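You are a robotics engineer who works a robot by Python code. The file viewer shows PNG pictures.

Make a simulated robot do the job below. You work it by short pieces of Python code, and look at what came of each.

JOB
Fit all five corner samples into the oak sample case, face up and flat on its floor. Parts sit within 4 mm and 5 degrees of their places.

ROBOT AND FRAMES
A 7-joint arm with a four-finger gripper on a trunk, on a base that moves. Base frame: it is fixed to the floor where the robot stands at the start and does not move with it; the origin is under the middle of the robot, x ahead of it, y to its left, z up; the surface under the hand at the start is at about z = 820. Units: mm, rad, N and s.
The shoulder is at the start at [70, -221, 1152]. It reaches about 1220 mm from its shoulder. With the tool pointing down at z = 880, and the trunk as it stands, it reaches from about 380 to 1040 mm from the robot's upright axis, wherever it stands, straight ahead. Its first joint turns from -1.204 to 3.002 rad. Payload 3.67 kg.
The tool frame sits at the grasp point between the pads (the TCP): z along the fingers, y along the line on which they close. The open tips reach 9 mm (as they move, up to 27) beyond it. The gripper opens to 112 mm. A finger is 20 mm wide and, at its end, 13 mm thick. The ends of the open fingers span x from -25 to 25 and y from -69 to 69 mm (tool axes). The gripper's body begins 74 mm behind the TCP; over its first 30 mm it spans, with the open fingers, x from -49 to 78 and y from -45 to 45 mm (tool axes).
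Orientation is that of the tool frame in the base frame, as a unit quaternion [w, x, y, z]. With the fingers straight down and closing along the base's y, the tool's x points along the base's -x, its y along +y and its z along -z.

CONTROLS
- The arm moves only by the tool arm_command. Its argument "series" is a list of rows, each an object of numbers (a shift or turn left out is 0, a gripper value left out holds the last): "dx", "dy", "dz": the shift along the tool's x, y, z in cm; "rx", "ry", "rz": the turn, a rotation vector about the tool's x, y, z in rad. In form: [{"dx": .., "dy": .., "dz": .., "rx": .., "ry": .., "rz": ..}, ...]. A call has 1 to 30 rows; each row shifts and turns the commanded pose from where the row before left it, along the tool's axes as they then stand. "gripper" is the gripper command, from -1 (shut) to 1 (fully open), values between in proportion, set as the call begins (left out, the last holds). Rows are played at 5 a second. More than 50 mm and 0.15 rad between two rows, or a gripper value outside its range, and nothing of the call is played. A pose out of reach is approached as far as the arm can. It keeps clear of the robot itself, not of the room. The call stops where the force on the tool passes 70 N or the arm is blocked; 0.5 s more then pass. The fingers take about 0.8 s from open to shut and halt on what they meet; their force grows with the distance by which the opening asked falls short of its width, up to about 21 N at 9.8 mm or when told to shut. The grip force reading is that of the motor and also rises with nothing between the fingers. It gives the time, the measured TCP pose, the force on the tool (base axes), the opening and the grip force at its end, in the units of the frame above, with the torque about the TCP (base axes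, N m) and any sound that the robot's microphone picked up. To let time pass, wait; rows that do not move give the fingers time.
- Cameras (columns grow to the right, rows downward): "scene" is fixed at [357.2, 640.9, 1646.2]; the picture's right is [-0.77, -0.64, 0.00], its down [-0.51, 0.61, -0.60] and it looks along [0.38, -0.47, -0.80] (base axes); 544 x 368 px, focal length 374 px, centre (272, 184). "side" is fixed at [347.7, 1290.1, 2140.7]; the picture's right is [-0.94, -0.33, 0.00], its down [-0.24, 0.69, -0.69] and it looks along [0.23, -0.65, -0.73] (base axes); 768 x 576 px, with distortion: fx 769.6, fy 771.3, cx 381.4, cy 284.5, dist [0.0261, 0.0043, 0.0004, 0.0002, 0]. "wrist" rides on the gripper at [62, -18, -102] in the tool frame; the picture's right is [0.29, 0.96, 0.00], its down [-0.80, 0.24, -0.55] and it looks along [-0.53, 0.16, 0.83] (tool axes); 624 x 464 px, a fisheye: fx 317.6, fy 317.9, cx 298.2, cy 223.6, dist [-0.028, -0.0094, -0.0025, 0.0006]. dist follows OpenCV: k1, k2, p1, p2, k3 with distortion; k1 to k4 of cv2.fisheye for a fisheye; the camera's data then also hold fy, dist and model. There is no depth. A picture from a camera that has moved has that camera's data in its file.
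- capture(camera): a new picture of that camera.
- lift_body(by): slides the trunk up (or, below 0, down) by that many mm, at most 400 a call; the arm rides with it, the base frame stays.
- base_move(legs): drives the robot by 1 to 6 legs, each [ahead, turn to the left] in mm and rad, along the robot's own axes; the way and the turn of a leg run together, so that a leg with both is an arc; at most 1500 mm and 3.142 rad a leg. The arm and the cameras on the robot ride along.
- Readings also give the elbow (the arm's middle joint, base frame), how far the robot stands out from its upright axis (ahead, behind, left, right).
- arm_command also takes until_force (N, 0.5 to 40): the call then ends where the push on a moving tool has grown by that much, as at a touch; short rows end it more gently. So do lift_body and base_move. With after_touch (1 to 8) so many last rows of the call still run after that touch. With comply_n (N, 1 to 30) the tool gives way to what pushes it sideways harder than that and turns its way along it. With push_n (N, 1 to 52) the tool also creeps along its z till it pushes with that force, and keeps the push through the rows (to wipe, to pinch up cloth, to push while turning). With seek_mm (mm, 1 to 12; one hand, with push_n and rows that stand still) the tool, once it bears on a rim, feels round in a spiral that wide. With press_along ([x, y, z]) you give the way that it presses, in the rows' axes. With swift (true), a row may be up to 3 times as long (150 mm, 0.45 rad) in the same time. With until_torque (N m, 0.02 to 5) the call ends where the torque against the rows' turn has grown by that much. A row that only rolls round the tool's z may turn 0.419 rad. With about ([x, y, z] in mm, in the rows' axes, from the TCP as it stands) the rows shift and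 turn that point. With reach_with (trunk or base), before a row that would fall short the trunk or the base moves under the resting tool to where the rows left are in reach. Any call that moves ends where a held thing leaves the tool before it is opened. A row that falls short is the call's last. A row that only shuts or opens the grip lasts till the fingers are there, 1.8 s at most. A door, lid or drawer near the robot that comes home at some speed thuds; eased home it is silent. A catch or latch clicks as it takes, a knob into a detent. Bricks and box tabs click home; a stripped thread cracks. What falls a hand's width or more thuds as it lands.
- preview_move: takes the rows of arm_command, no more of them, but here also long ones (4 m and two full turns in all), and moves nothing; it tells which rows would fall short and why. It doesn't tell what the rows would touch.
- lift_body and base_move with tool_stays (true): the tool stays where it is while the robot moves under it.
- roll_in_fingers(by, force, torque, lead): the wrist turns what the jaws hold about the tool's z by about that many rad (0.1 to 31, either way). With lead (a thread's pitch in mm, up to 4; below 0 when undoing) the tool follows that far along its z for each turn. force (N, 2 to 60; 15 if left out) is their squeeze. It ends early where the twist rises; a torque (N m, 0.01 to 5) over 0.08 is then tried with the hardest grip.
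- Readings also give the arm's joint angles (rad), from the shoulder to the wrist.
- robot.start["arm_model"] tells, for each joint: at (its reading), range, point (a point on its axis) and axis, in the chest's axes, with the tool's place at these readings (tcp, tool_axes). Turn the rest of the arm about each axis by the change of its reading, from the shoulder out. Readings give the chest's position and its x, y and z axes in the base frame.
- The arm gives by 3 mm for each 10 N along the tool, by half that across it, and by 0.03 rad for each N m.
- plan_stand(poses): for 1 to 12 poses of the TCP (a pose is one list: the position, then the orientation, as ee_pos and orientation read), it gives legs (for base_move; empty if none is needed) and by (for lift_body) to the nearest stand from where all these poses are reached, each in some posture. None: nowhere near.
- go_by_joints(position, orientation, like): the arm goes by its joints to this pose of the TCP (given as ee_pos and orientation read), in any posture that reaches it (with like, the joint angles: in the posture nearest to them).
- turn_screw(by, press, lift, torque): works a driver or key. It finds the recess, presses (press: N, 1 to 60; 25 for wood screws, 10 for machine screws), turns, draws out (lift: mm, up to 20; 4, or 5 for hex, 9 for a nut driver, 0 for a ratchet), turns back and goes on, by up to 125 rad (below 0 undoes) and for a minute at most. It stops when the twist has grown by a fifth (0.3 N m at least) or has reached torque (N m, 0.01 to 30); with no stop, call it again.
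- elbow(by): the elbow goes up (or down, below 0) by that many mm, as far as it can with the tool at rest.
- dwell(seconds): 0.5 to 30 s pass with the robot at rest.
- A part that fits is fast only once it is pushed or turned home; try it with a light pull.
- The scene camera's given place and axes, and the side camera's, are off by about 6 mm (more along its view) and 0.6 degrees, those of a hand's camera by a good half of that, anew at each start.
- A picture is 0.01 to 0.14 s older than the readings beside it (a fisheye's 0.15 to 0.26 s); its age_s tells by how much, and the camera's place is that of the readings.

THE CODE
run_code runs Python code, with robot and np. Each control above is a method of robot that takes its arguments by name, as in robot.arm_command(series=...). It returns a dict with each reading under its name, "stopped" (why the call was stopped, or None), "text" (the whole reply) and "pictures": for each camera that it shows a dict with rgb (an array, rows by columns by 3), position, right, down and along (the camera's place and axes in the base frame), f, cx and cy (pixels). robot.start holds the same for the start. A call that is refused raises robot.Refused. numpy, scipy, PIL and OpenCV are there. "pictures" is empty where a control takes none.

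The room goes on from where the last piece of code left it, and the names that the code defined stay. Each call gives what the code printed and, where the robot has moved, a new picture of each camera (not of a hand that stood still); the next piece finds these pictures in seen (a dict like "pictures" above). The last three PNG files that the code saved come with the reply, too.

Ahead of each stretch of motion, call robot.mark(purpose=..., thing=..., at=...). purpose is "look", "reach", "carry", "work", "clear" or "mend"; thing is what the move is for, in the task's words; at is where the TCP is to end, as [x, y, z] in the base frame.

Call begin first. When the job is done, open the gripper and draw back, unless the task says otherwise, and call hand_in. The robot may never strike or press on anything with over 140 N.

Request:
begin()

```text
The code runs in /workdir/runs/start0.
time: 0.0
ee_pos: [633.7, 46.0, 1174.5]
orientation: [0.0, 0.0, 1.0, 0.0]
ft_force: [-0.7, -0.7, -0.3]
torque: [-0.02, 0.02, 0.03]
opening: 112.2
finger_force: 0.0
joint angles: [2.8, -0.063, 0.492, 1.824, -0.129, -0.99, 0.557]
elbow: [274.2, -175.4, 1629.5]
trunk travel left (down, up): [-600.0, 240.0]
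robot x, y, heading: [-0.4, 0.3, 0.001]
stands out: [702.0, 280.0, 300.0, 300.0]
chest position: [-0.2, -0.7, 1152.7]
chest axes: [[1.0, 0.0, -0.0001], [0.0, 1.0, 0.0002], [0.0001, -0.0002, 1.0]]
at 0 s; pictures: scene, wrist, side
```

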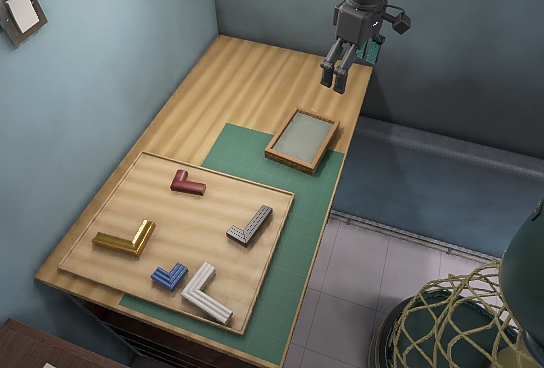

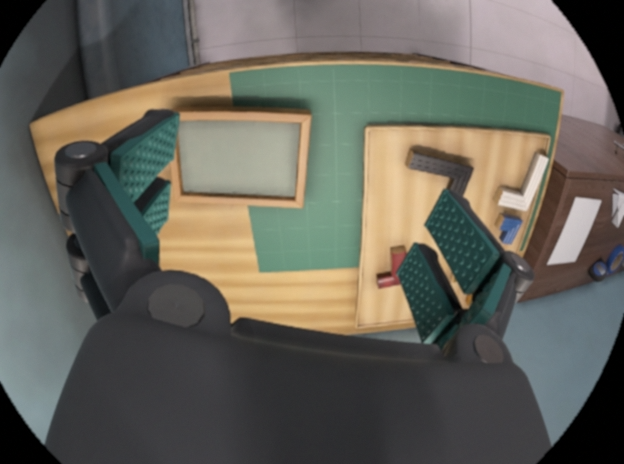

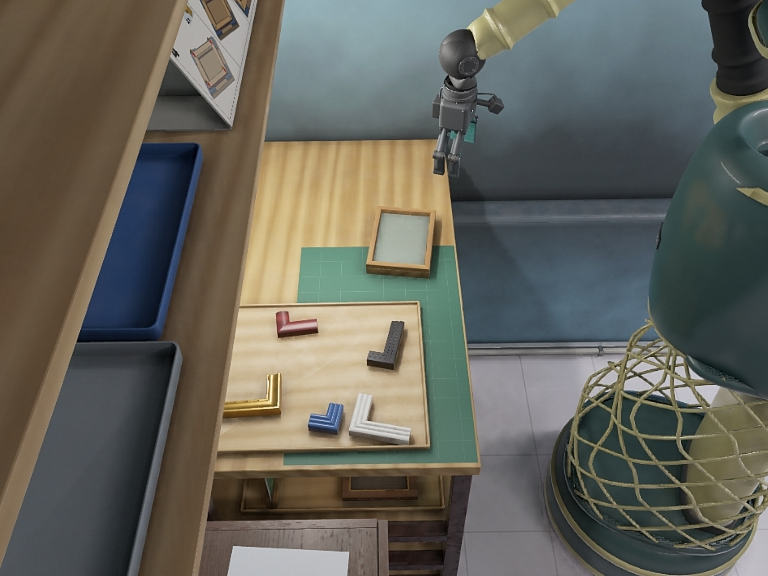

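```python
from PIL import Image
import cv2
print(robot.start.keys())
P=robot.start['pictures']
for k,v in P.items():
    print(k,{a:b for a,b in v.items() if a!='rgb'})
def crop(p,box,s,name):
    im=Image.fromarray(p['rgb']).crop(box)
    im=im.resize((im.width*s,im.height*s),Image.BICUBIC); im.save(name)
crop(P['scene'],(40,90,360,350),4,'a.png')
crop(P['side'],(200,180,480,480),4,'b.png')
crop(P['side'],(130,0,290,140),6,'c.png')
print(robot.start['arm_model'])
```

```text
dict_keys(['stopped', 'text', 'time', 'ee_pos', 'orientation', 'ft_force', 'torque', 'opening', 'finger_force', 'joint angles', 'elbow', 'trunk travel left (down, up)', 'robot x, y, heading', 'stands out', 'chest position', 'chest axes', 'pictures', 'arm_model'])
scene {'position': array([ 357.2,  640.9, 1646.2]), 'right': array([-0.7717, -0.636 ,  0.    ]), 'down': array([-0.5067,  0.6148, -0.6044]), 'along': array([ 0.3844, -0.4664, -0.7967]), 'f': 374.4, 'cx': 272.0, 'cy': 184.0, 'age_s': 0.052}
wrist {'position': array([ 573.1,   28.2, 1279.4]), 'right': array([-0.2871,  0.9579,  0.0026]), 'down': array([0.798 , 0.2376, 0.5539]), 'along': array([ 0.5299,  0.161 , -0.8326]), 'f': 317.6, 'cx': 298.2, 'cy': 223.6, 'fy': 317.9, 'dist': array([-0.028 , -0.0094, -0.0025,  0.0006]), 'model': 'fisheye', 'age_s': 0.216}
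side {'position': array([ 347.7, 1290.1, 2140.7]), 'right': array([-0.9431, -0.3325,  0.    ]), 'down': array([-0.2417,  0.6855, -0.6868]), 'along': array([ 0.2284, -0.6477, -0.7268]), 'f': 769.6, 'cx': 381.4, 'cy': 284.5, 'fy': 771.3, 'dist': array([0.0261, 0.0043, 0.0004, 0.0002, 0.    ]), 'model': 'radial', 'age_s': 0.023}
{'at': [2.79933, -0.06196, 0.49288, 1.82387, -0.12881, -0.9903, 0.55641], 'range': [[-1.15192, 2.96706], [-0.40143, 2.56563], [-2.56563, 2.56563], [0.03491, 2.51327], [-2.86234, 2.86234], [-2.00713, 2.00713], [-3.00197, 3.00197]], 'point': [[69.8, -136.0, 0.1], [69.8, -221.3, 0.1], [122.1, -211.6, 146.8], [273.9, -171.7, 477.2], [402.4, -97.4, 423.3], [634.2, 46.7, 244.4], [634.2, 46.7, 189.4]], 'axis': [[0.0, -1.0, 0.0002], [0.9421, -0.0001, -0.3354], [0.3348, 0.0621, 0.9402], [-0.464, 0.8793, 0.1071], [0.7102, 0.4416, -0.5483], [0.5281, -0.8492, 0.0003], [0.0003, -0.0001, -1.0]], 'slides': [False, False, False, False, False, False, False], 'tcp': [634.2, 46.7, 22.9], 'tool_axes': [[-1.0, -0.0001, -0.0003], [-0.0001, 1.0, -0.0001], [0.0003, -0.0001, -1.0]]}
at 0 s; pictures: a.png, b.png, c.png
```

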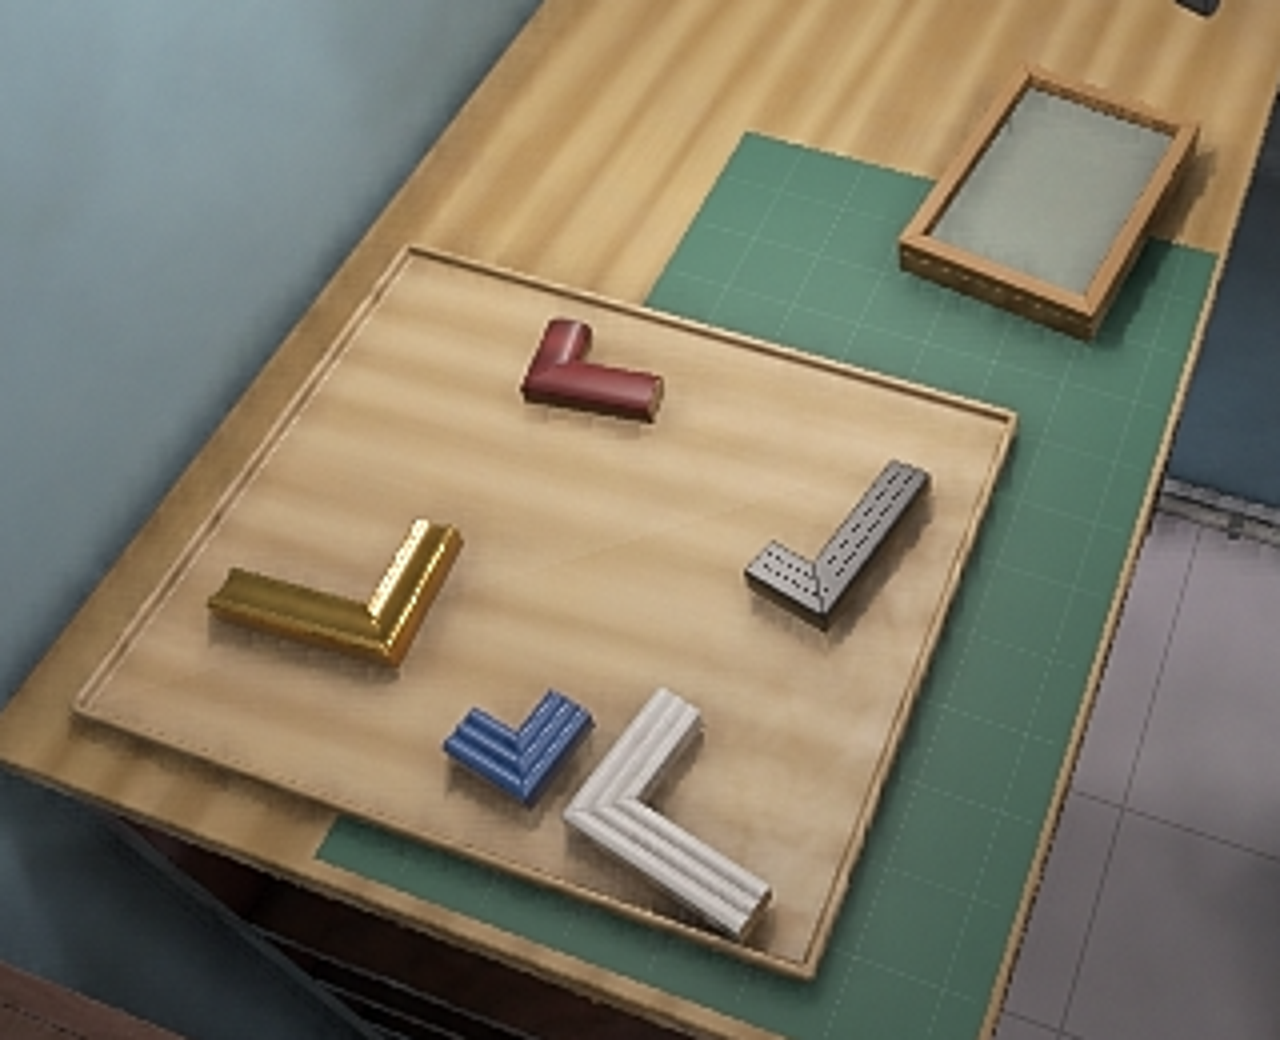

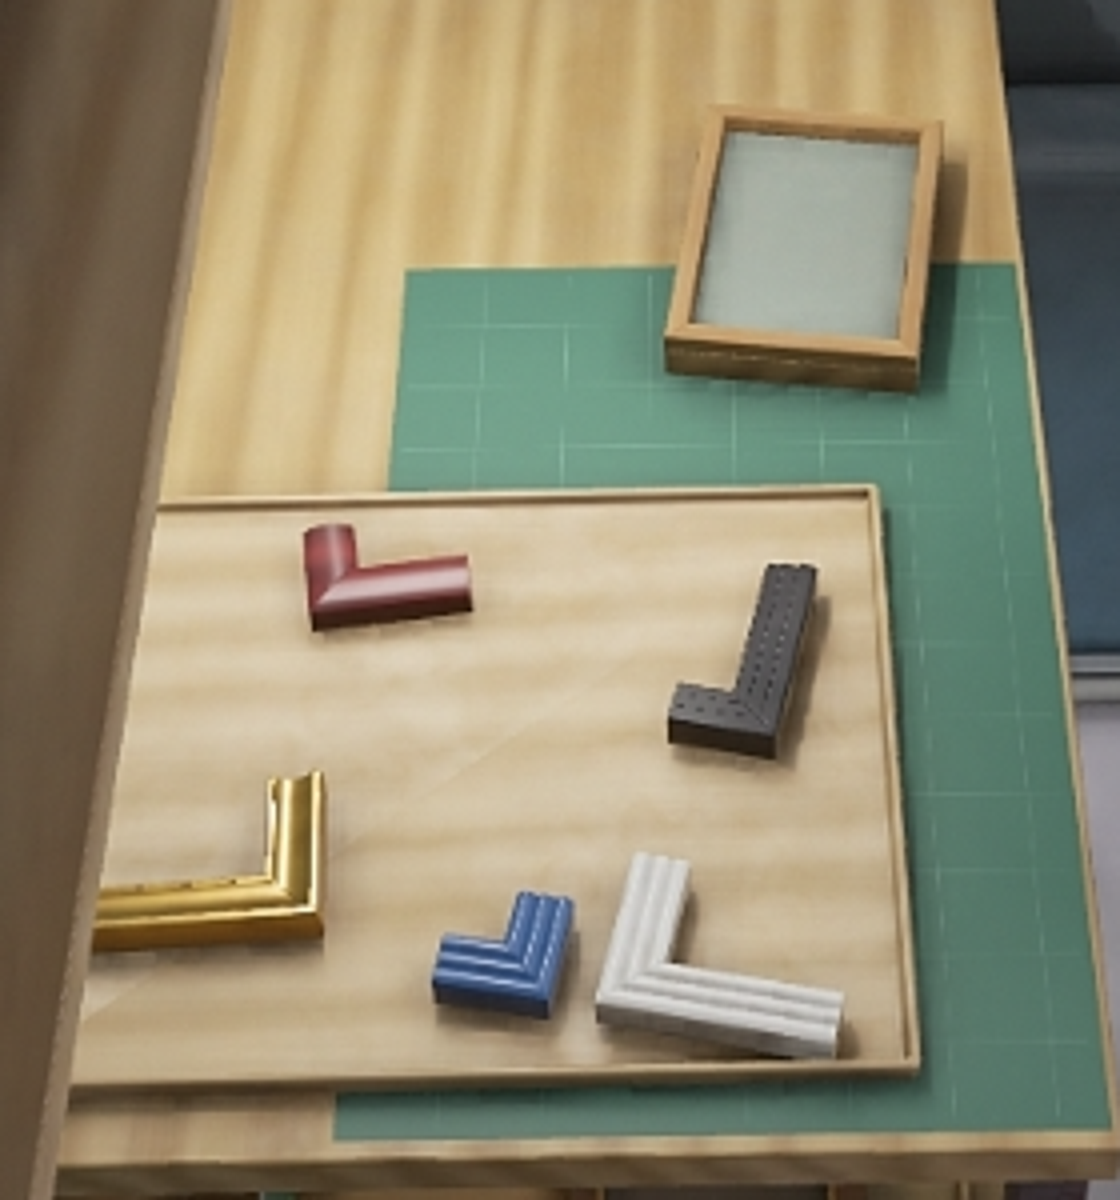

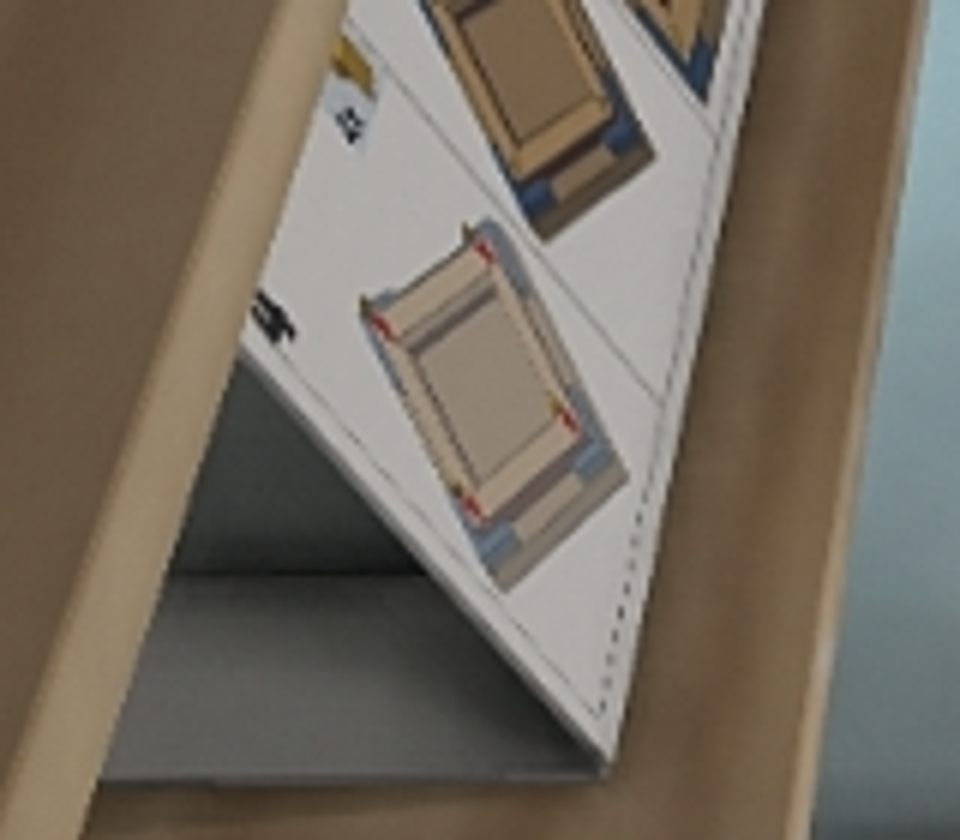

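```python
def proj(c,X):
    X=np.asarray(X,float); d=X-np.asarray(c['position'])
    x=d@np.asarray(c['right']); y=d@np.asarray(c['down']); z=d@np.asarray(c['along'])
    m=c.get('model'); fy=c.get('fy',c['f'])
    if m=='fisheye':
        r=np.hypot(x,y); th=np.arctan2(r,z); k=c['dist']
        td=th*(1+k[0]*th**2+k[1]*th**4+k[2]*th**6+k[3]*th**8)
        s=td/np.maximum(r,1e-9); a=x*s; b=y*s
    else:
        a=x/z;b=y/z
        if m=='radial':
            k=c['dist']; r2=a*a+b*b; g=1+k[0]*r2+k[1]*r2**2+k[4]*r2**3
            a,b=a*g+2*k[2]*a*b+k[3]*(r2+2*a*a), b*g+k[2]*(r2+2*b*b)+2*k[3]*a*b
    return np.stack([c['cx']+c['f']*a,c['cy']+fy*b],-1)
def ray(c,uv):
    uv=np.asarray(uv,float); fy=c.get('fy',c['f'])
    a=(uv[...,0]-c['cx'])/c['f']; b=(uv[...,1]-c['cy'])/fy; m=c.get('model')
    if m=='fisheye':
        td=np.hypot(a,b); th=td.copy(); k=c['dist']
        for _ in range(30): th=td/(1+k[0]*th**2+k[1]*th**4+k[2]*th**6+k[3]*th**8)
        s=np.sin(th)/np.maximum(td,1e-9); x,y,z=a*s,b*s,np.cos(th)
    else:
        x,y=a,b
        if m=='radial':
            k=c['dist']
            for _ in range(20):
                r2=x*x+y*y; g=1+k[0]*r2+k[1]*r2**2+k[4]*r2**3
                x,y=(a-2*k[2]*x*y-k[3]*(r2+2*x*x))/g,(b-k[2]*(r2+2*y*y)-2*k[3]*x*y)/g
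        z=np.ones_like(x)
    d=x[...,None]*np.asarray(c['right'])+y[...,None]*np.asarray(c['down'])+z[...,None]*np.asarray(c['along'])
    return d/np.linalg.norm(d,axis=-1,keepdims=True)
def onz(c,uv,z):
    d=ray(c,uv); p=np.asarray(c['position']); t=(z-p[2])/d[...,2]
    return p+d*t[...,None]
def tri(cs,uvs):
    A=np.zeros((3,3));b=np.zeros(3)
    for c,uv in zip(cs,uvs):
        d=ray(c,uv);M=np.eye(3)-np.outer(d,d);A+=M;b+=M@c['position']
    X=np.linalg.solve(A,b)
    return X,[np.round(proj(c,X)-uv,1) for c,uv in zip(cs,uvs)]
from PIL import ImageDraw
def ortho(c,x0,x1,y0,y1,z,s=3,grid=20):
    # view from above: image up = +x, image left = +y
    W=int((y1-y0)*s);H=int((x1-x0)*s)
    yy=y1-(np.arange(W)+.5)/s; xx=x1-(np.arange(H)+.5)/s
    X=np.stack([np.repeat(xx[:,None],W,1),np.repeat(yy[None],H,0),np.full((H,W),z,float)],-1)
    uv=proj(c,X).astype(np.float32)
    im=cv2.remap(c['rgb'],uv[...,0],uv[...,1],cv2.INTER_CUBIC)
    im=Image.fromarray(np.clip(im,0,255).astype(np.uint8))
    if grid:
        d=ImageDraw.Draw(im,'RGBA')
        for x in range(int(np.ceil(x0/grid))*grid,int(x1)+1,grid):
            d.line([(0,(x1-x)*s),(W,(x1-x)*s)],fill=(0,255,255,60)); d.text((2,(x1-x)*s),str(x),fill=(255,0,0,255))
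        for y in range(int(np.ceil(y0/grid))*grid,int(y1)+1,grid):
            d.line([((y1-y)*s,0),((y1-y)*s,H)],fill=(0,255,255,60)); d.text(((y1-y)*s+1,2),str(y),fill=(255,0,0,255))
    return im
def avgcap(cam,n=8):
    acc=None
    for i in range(n):
        r=robot.capture(camera=cam); p=r['pictures'][cam]
        acc=p['rgb'].astype(np.float32) if acc is None else acc+p['rgb']
    p=dict(p); p['rgb']=np.clip(acc/n+.5,0,255).astype(np.uint8); p['rgbf']=acc/n
    return p
S0=avgcap('scene',6);D0=avgcap('side',6);W0=avgcap('wrist',4)
print(np.abs(S0['rgbf']-P['scene']['rgb']).mean(),np.abs(D0['rgbf']-P['side']['rgb']).mean(),np.abs(W0['rgbf']-P['wrist']['rgb']).mean())
for n,c in zip('abc',(S0,D0,W0)):
    ortho(c,480,1080,-180,640,845,s=1.7,grid=50).save(n+'.png')
```

```text
0.66215134 0.6577695 6.9750485
at 0 s; pictures: a.png, b.png, c.png
```

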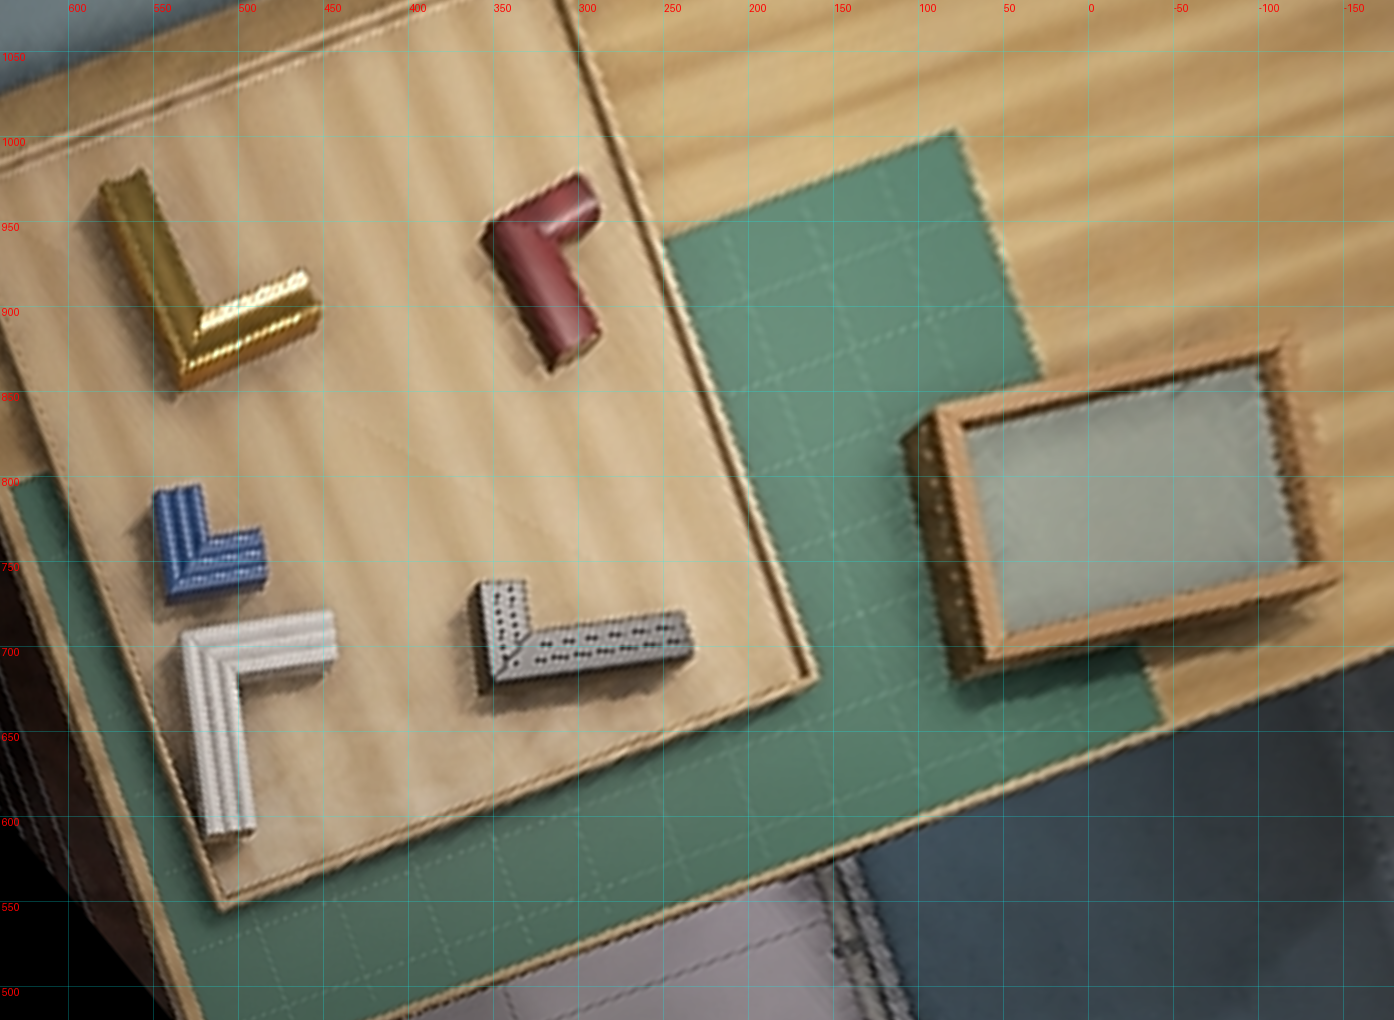

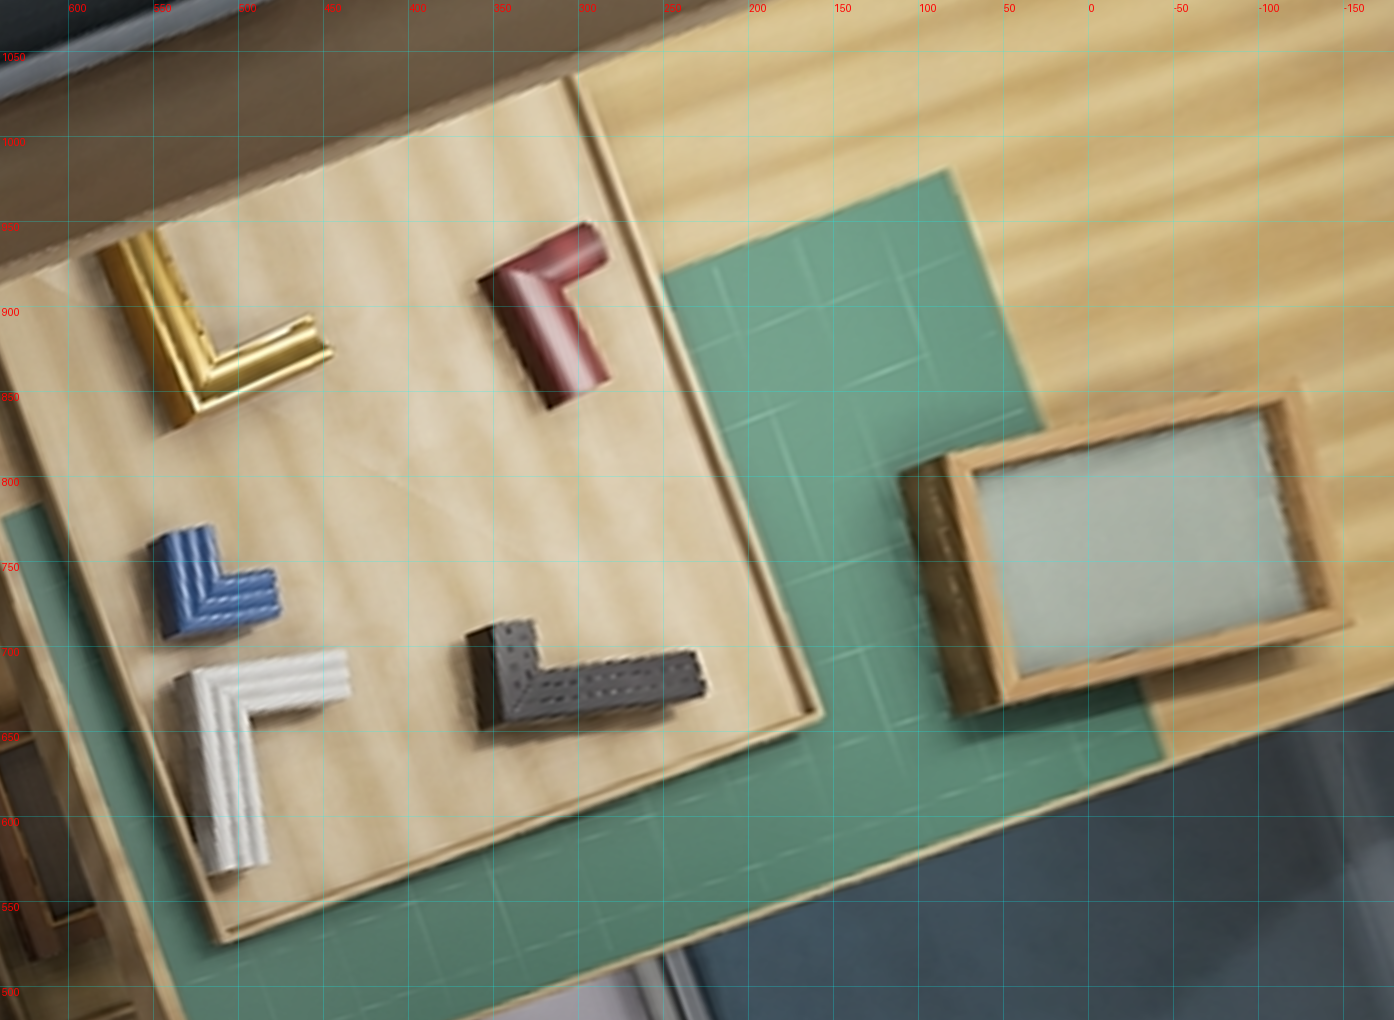

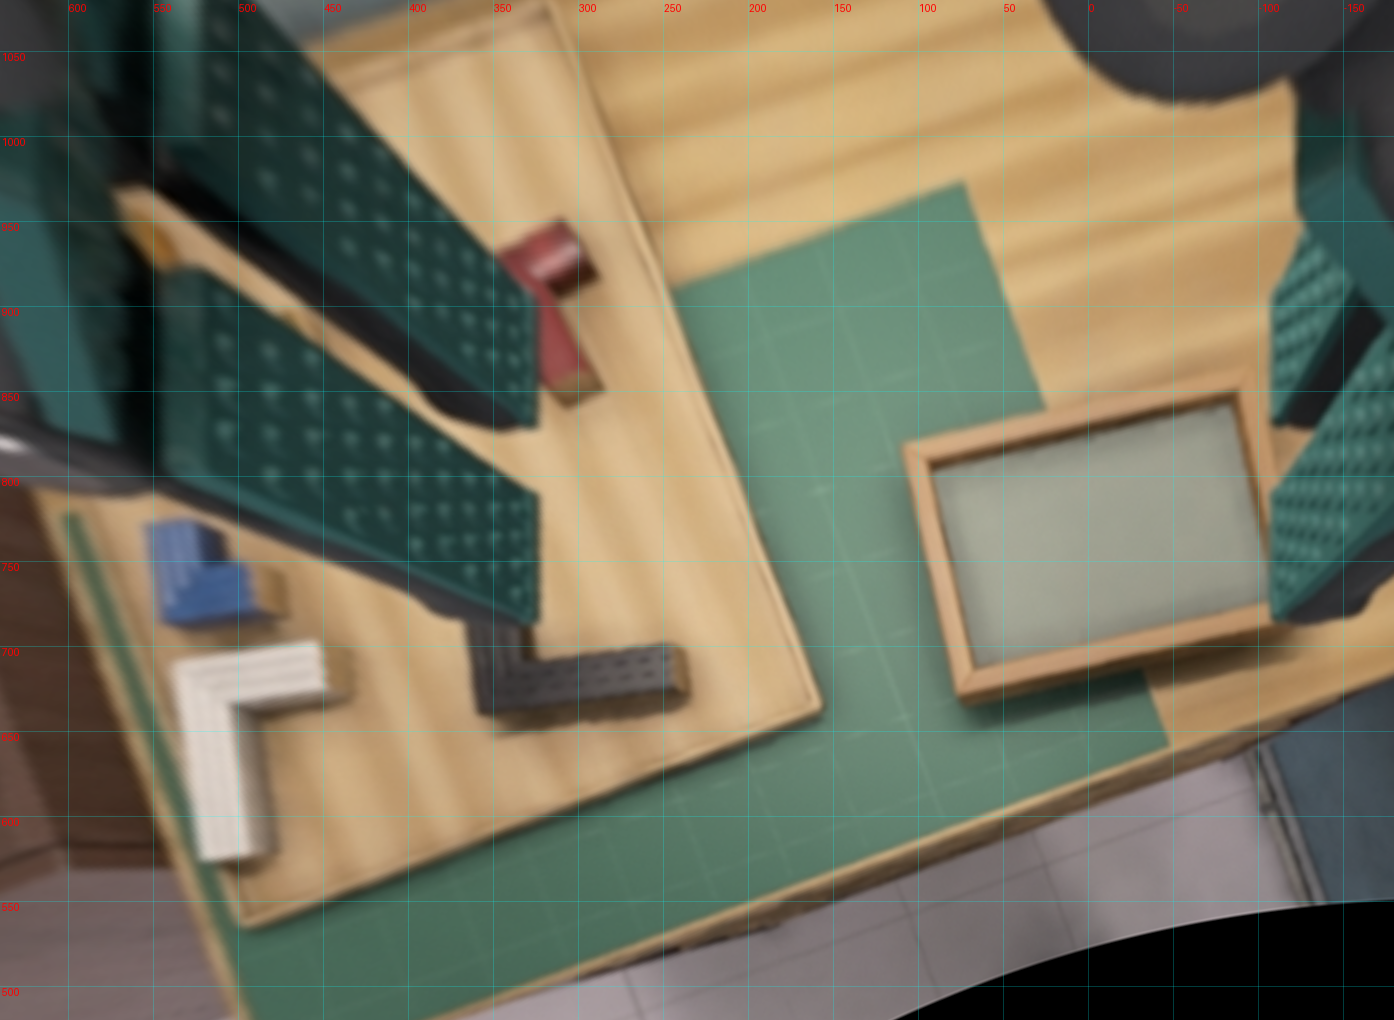

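```python
# piece: (long, short, hand) hand=+1: short leg is CCW from long leg seen from above
PCS={'gold':(4,3,-1),'white':(4,3,1),'black':(4,2,1),'red':(3,2,1),'blue':(2,2,1)}
def cells(n,i,j,k):
    L,S,h=PCS[n]; d=[(1,0),(0,1),(-1,0),(0,-1)]
    a=d[k];b=d[(k+h)%4]
    return [(i+a[0]*t,j+a[1]*t) for t in range(L)]+[(i+b[0]*t,j+b[1]*t) for t in range(1,S)]
sols=[]
def rec(ns,used,cur):
    if not ns: sols.append(dict(cur)); return
    n=ns[0]
    for i in range(4):
        for j in range(6):
            for k in range(4):
                c=cells(n,i,j,k)
                if all(0<=a<4 and 0<=b<6 and (a,b) not in used for a,b in c):
                    cur[n]=(i,j,k); rec(ns[1:],used|set(c),cur); del cur[n]
rec(list(PCS),set(),{})
ch={'gold':'G','white':'W','black':'K','red':'R','blue':'B'}
for s in sols:
    g=[['.']*6 for _ in range(4)]
    for n,v in s.items():
        for a,b in cells(n,*v): g[3-a][5-b]=ch[n]
    print(s);print('\n'.join(' '.join(r) for r in g))
def zoom(p,box,s,name=None,step=10):
    im=Image.fromarray(p['rgb']).crop(box); im=im.resize((im.width*s,im.height*s),Image.BICUBIC)
    d=ImageDraw.Draw(im,'RGBA')
    for u in range((box[0]//step+1)*step,box[2],step):
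        X=(u-box[0]+.5)*s; d.line([(X,0),(X,8)],fill=(255,0,0,255)); d.text((X+2,8),str(u),fill=(255,0,0,255))
    for v in range((box[1]//step+1)*step,box[3],step):
        Y=(v-box[1]+.5)*s; d.line([(0,Y),(8,Y)],fill=(255,0,0,255)); d.text((10,Y-5),str(v),fill=(255,0,0,255))
    if name: im.save(name)
    return im
zoom(S0,(255,95,350,185),11,'a.png');zoom(D0,(355,195,450,285),11,'b.png');zoom(W0,(150,95,330,225),7,'c.png')
```

```text
{'gold': (0, 5, 0), 'white': (3, 0, 1), 'black': (2, 4, 3), 'red': (1, 2, 1), 'blue': (0, 1, 3)}
G K W W W W
G K K K K W
G R R R B W
G G G R B B
{'gold': (3, 0, 2), 'white': (0, 5, 3), 'black': (1, 1, 1), 'red': (2, 3, 3), 'blue': (3, 4, 1)}
B B R G G G
W B R R R G
W K K K K G
W W W W K G
at 0 s; pictures: a.png, b.png, c.png
```

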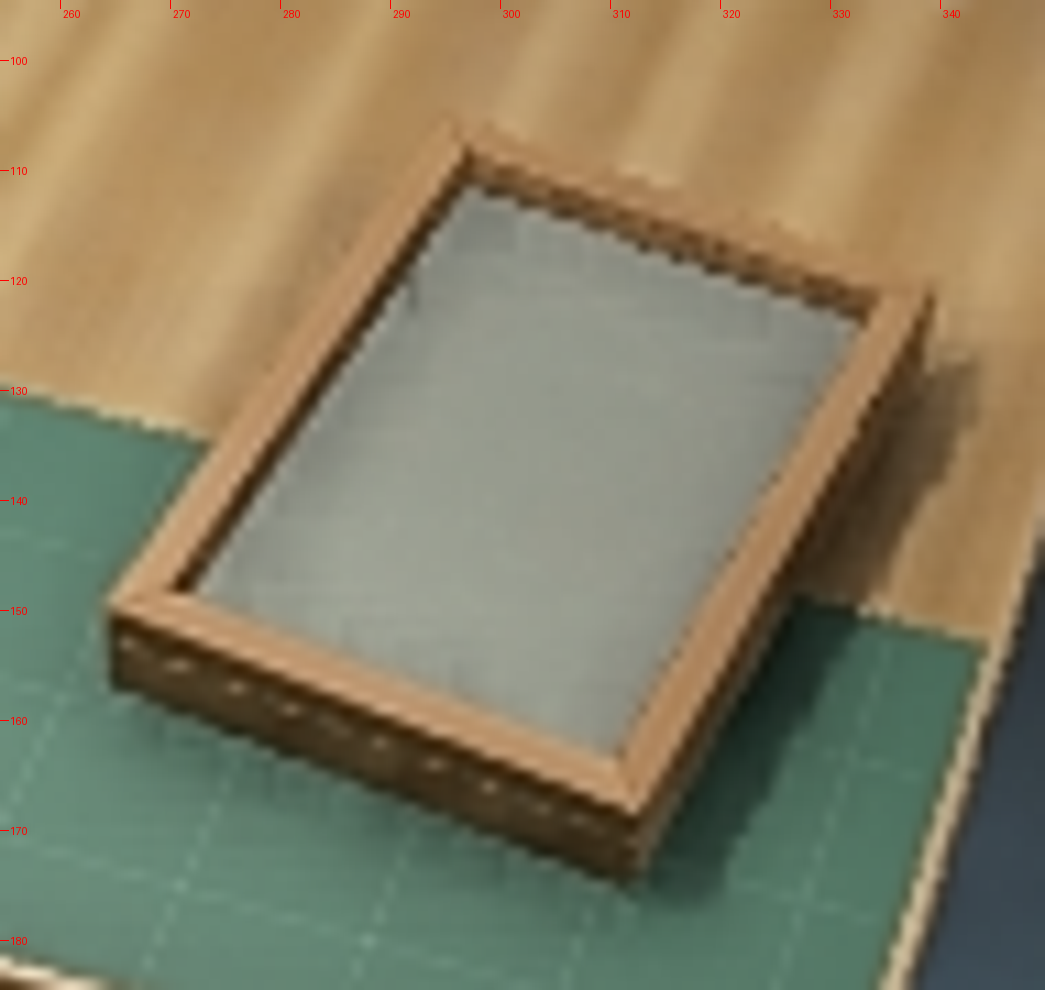

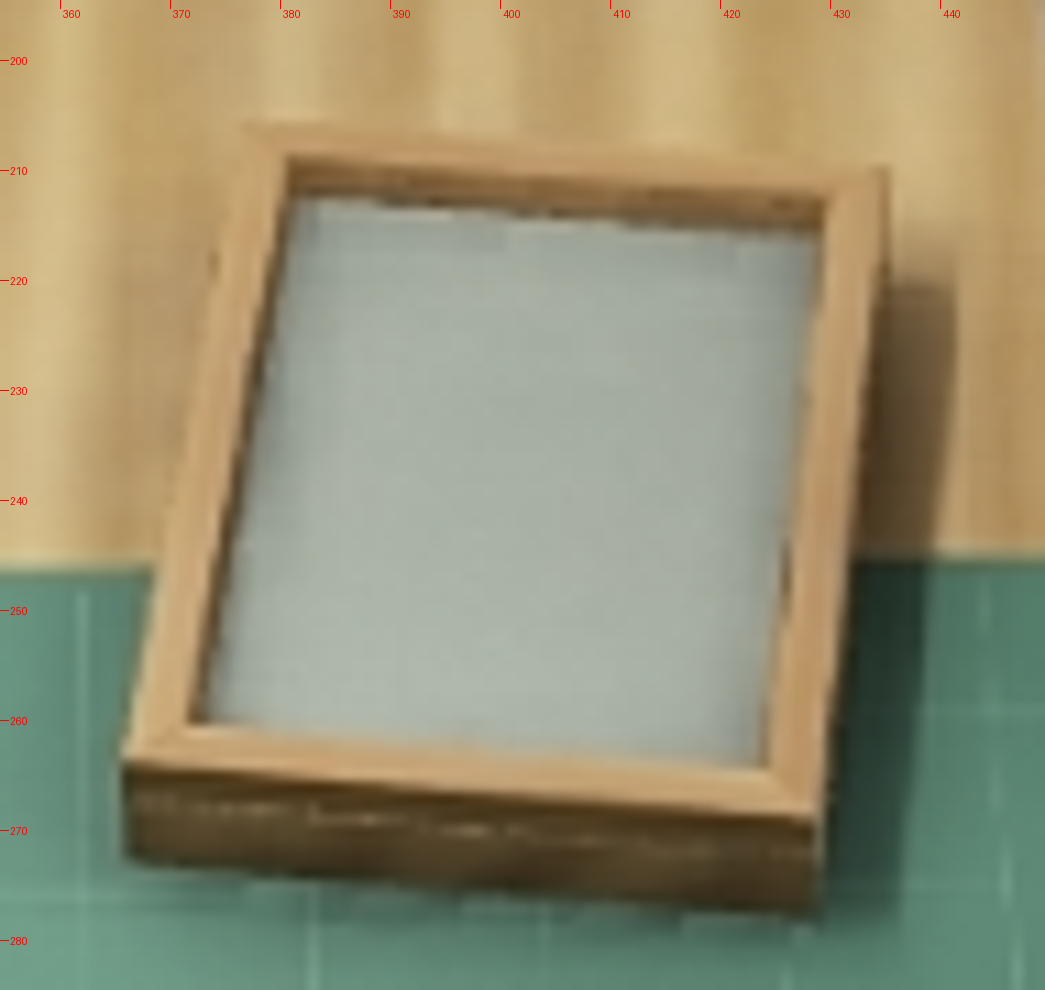

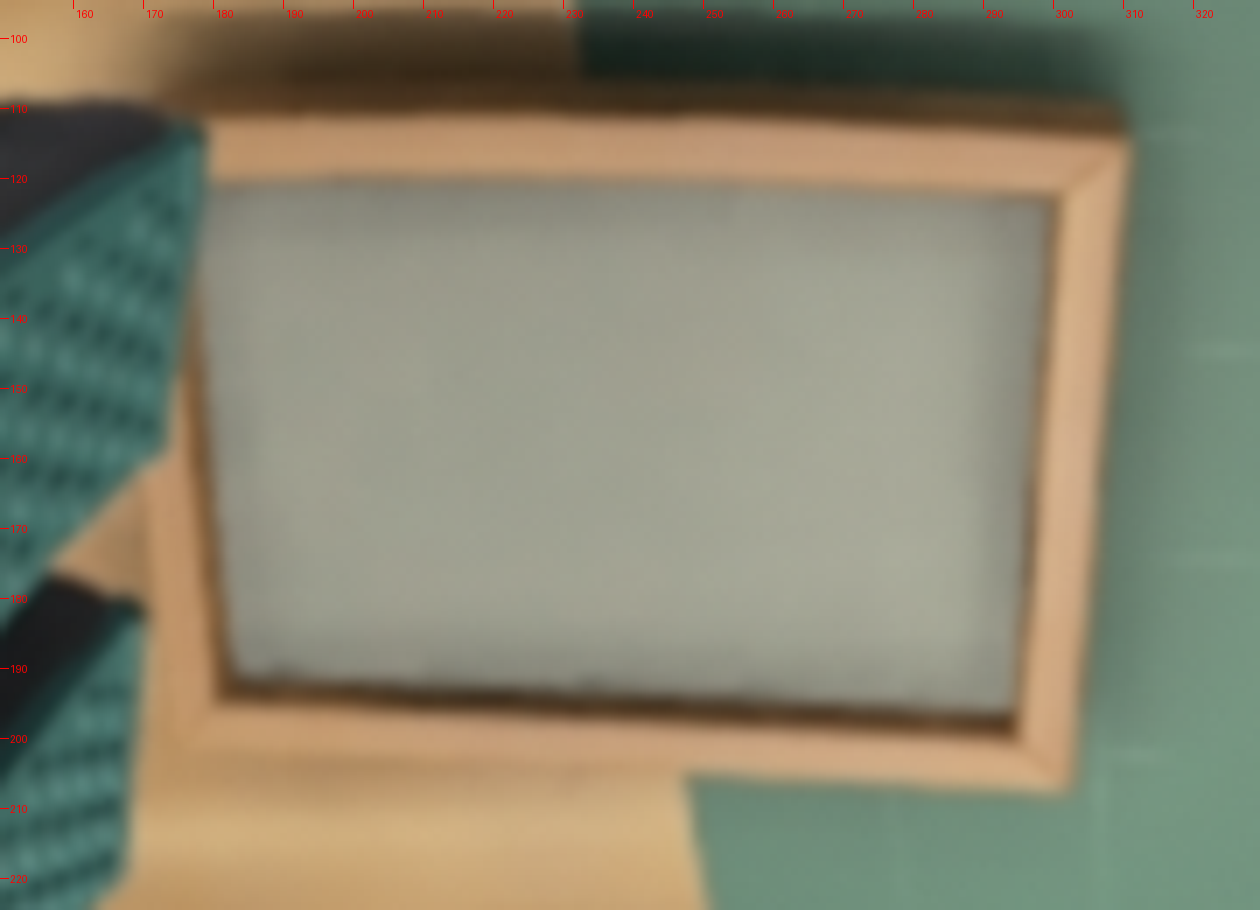

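```python
zoom(S0,(85,160,285,335),6,'a.png');zoom(D0,(215,295,440,455),6,'b.png');zoom(W0,(350,110,570,335),5,'c.png')
```

```text
at 0 s; pictures: a.png, b.png, c.png
```

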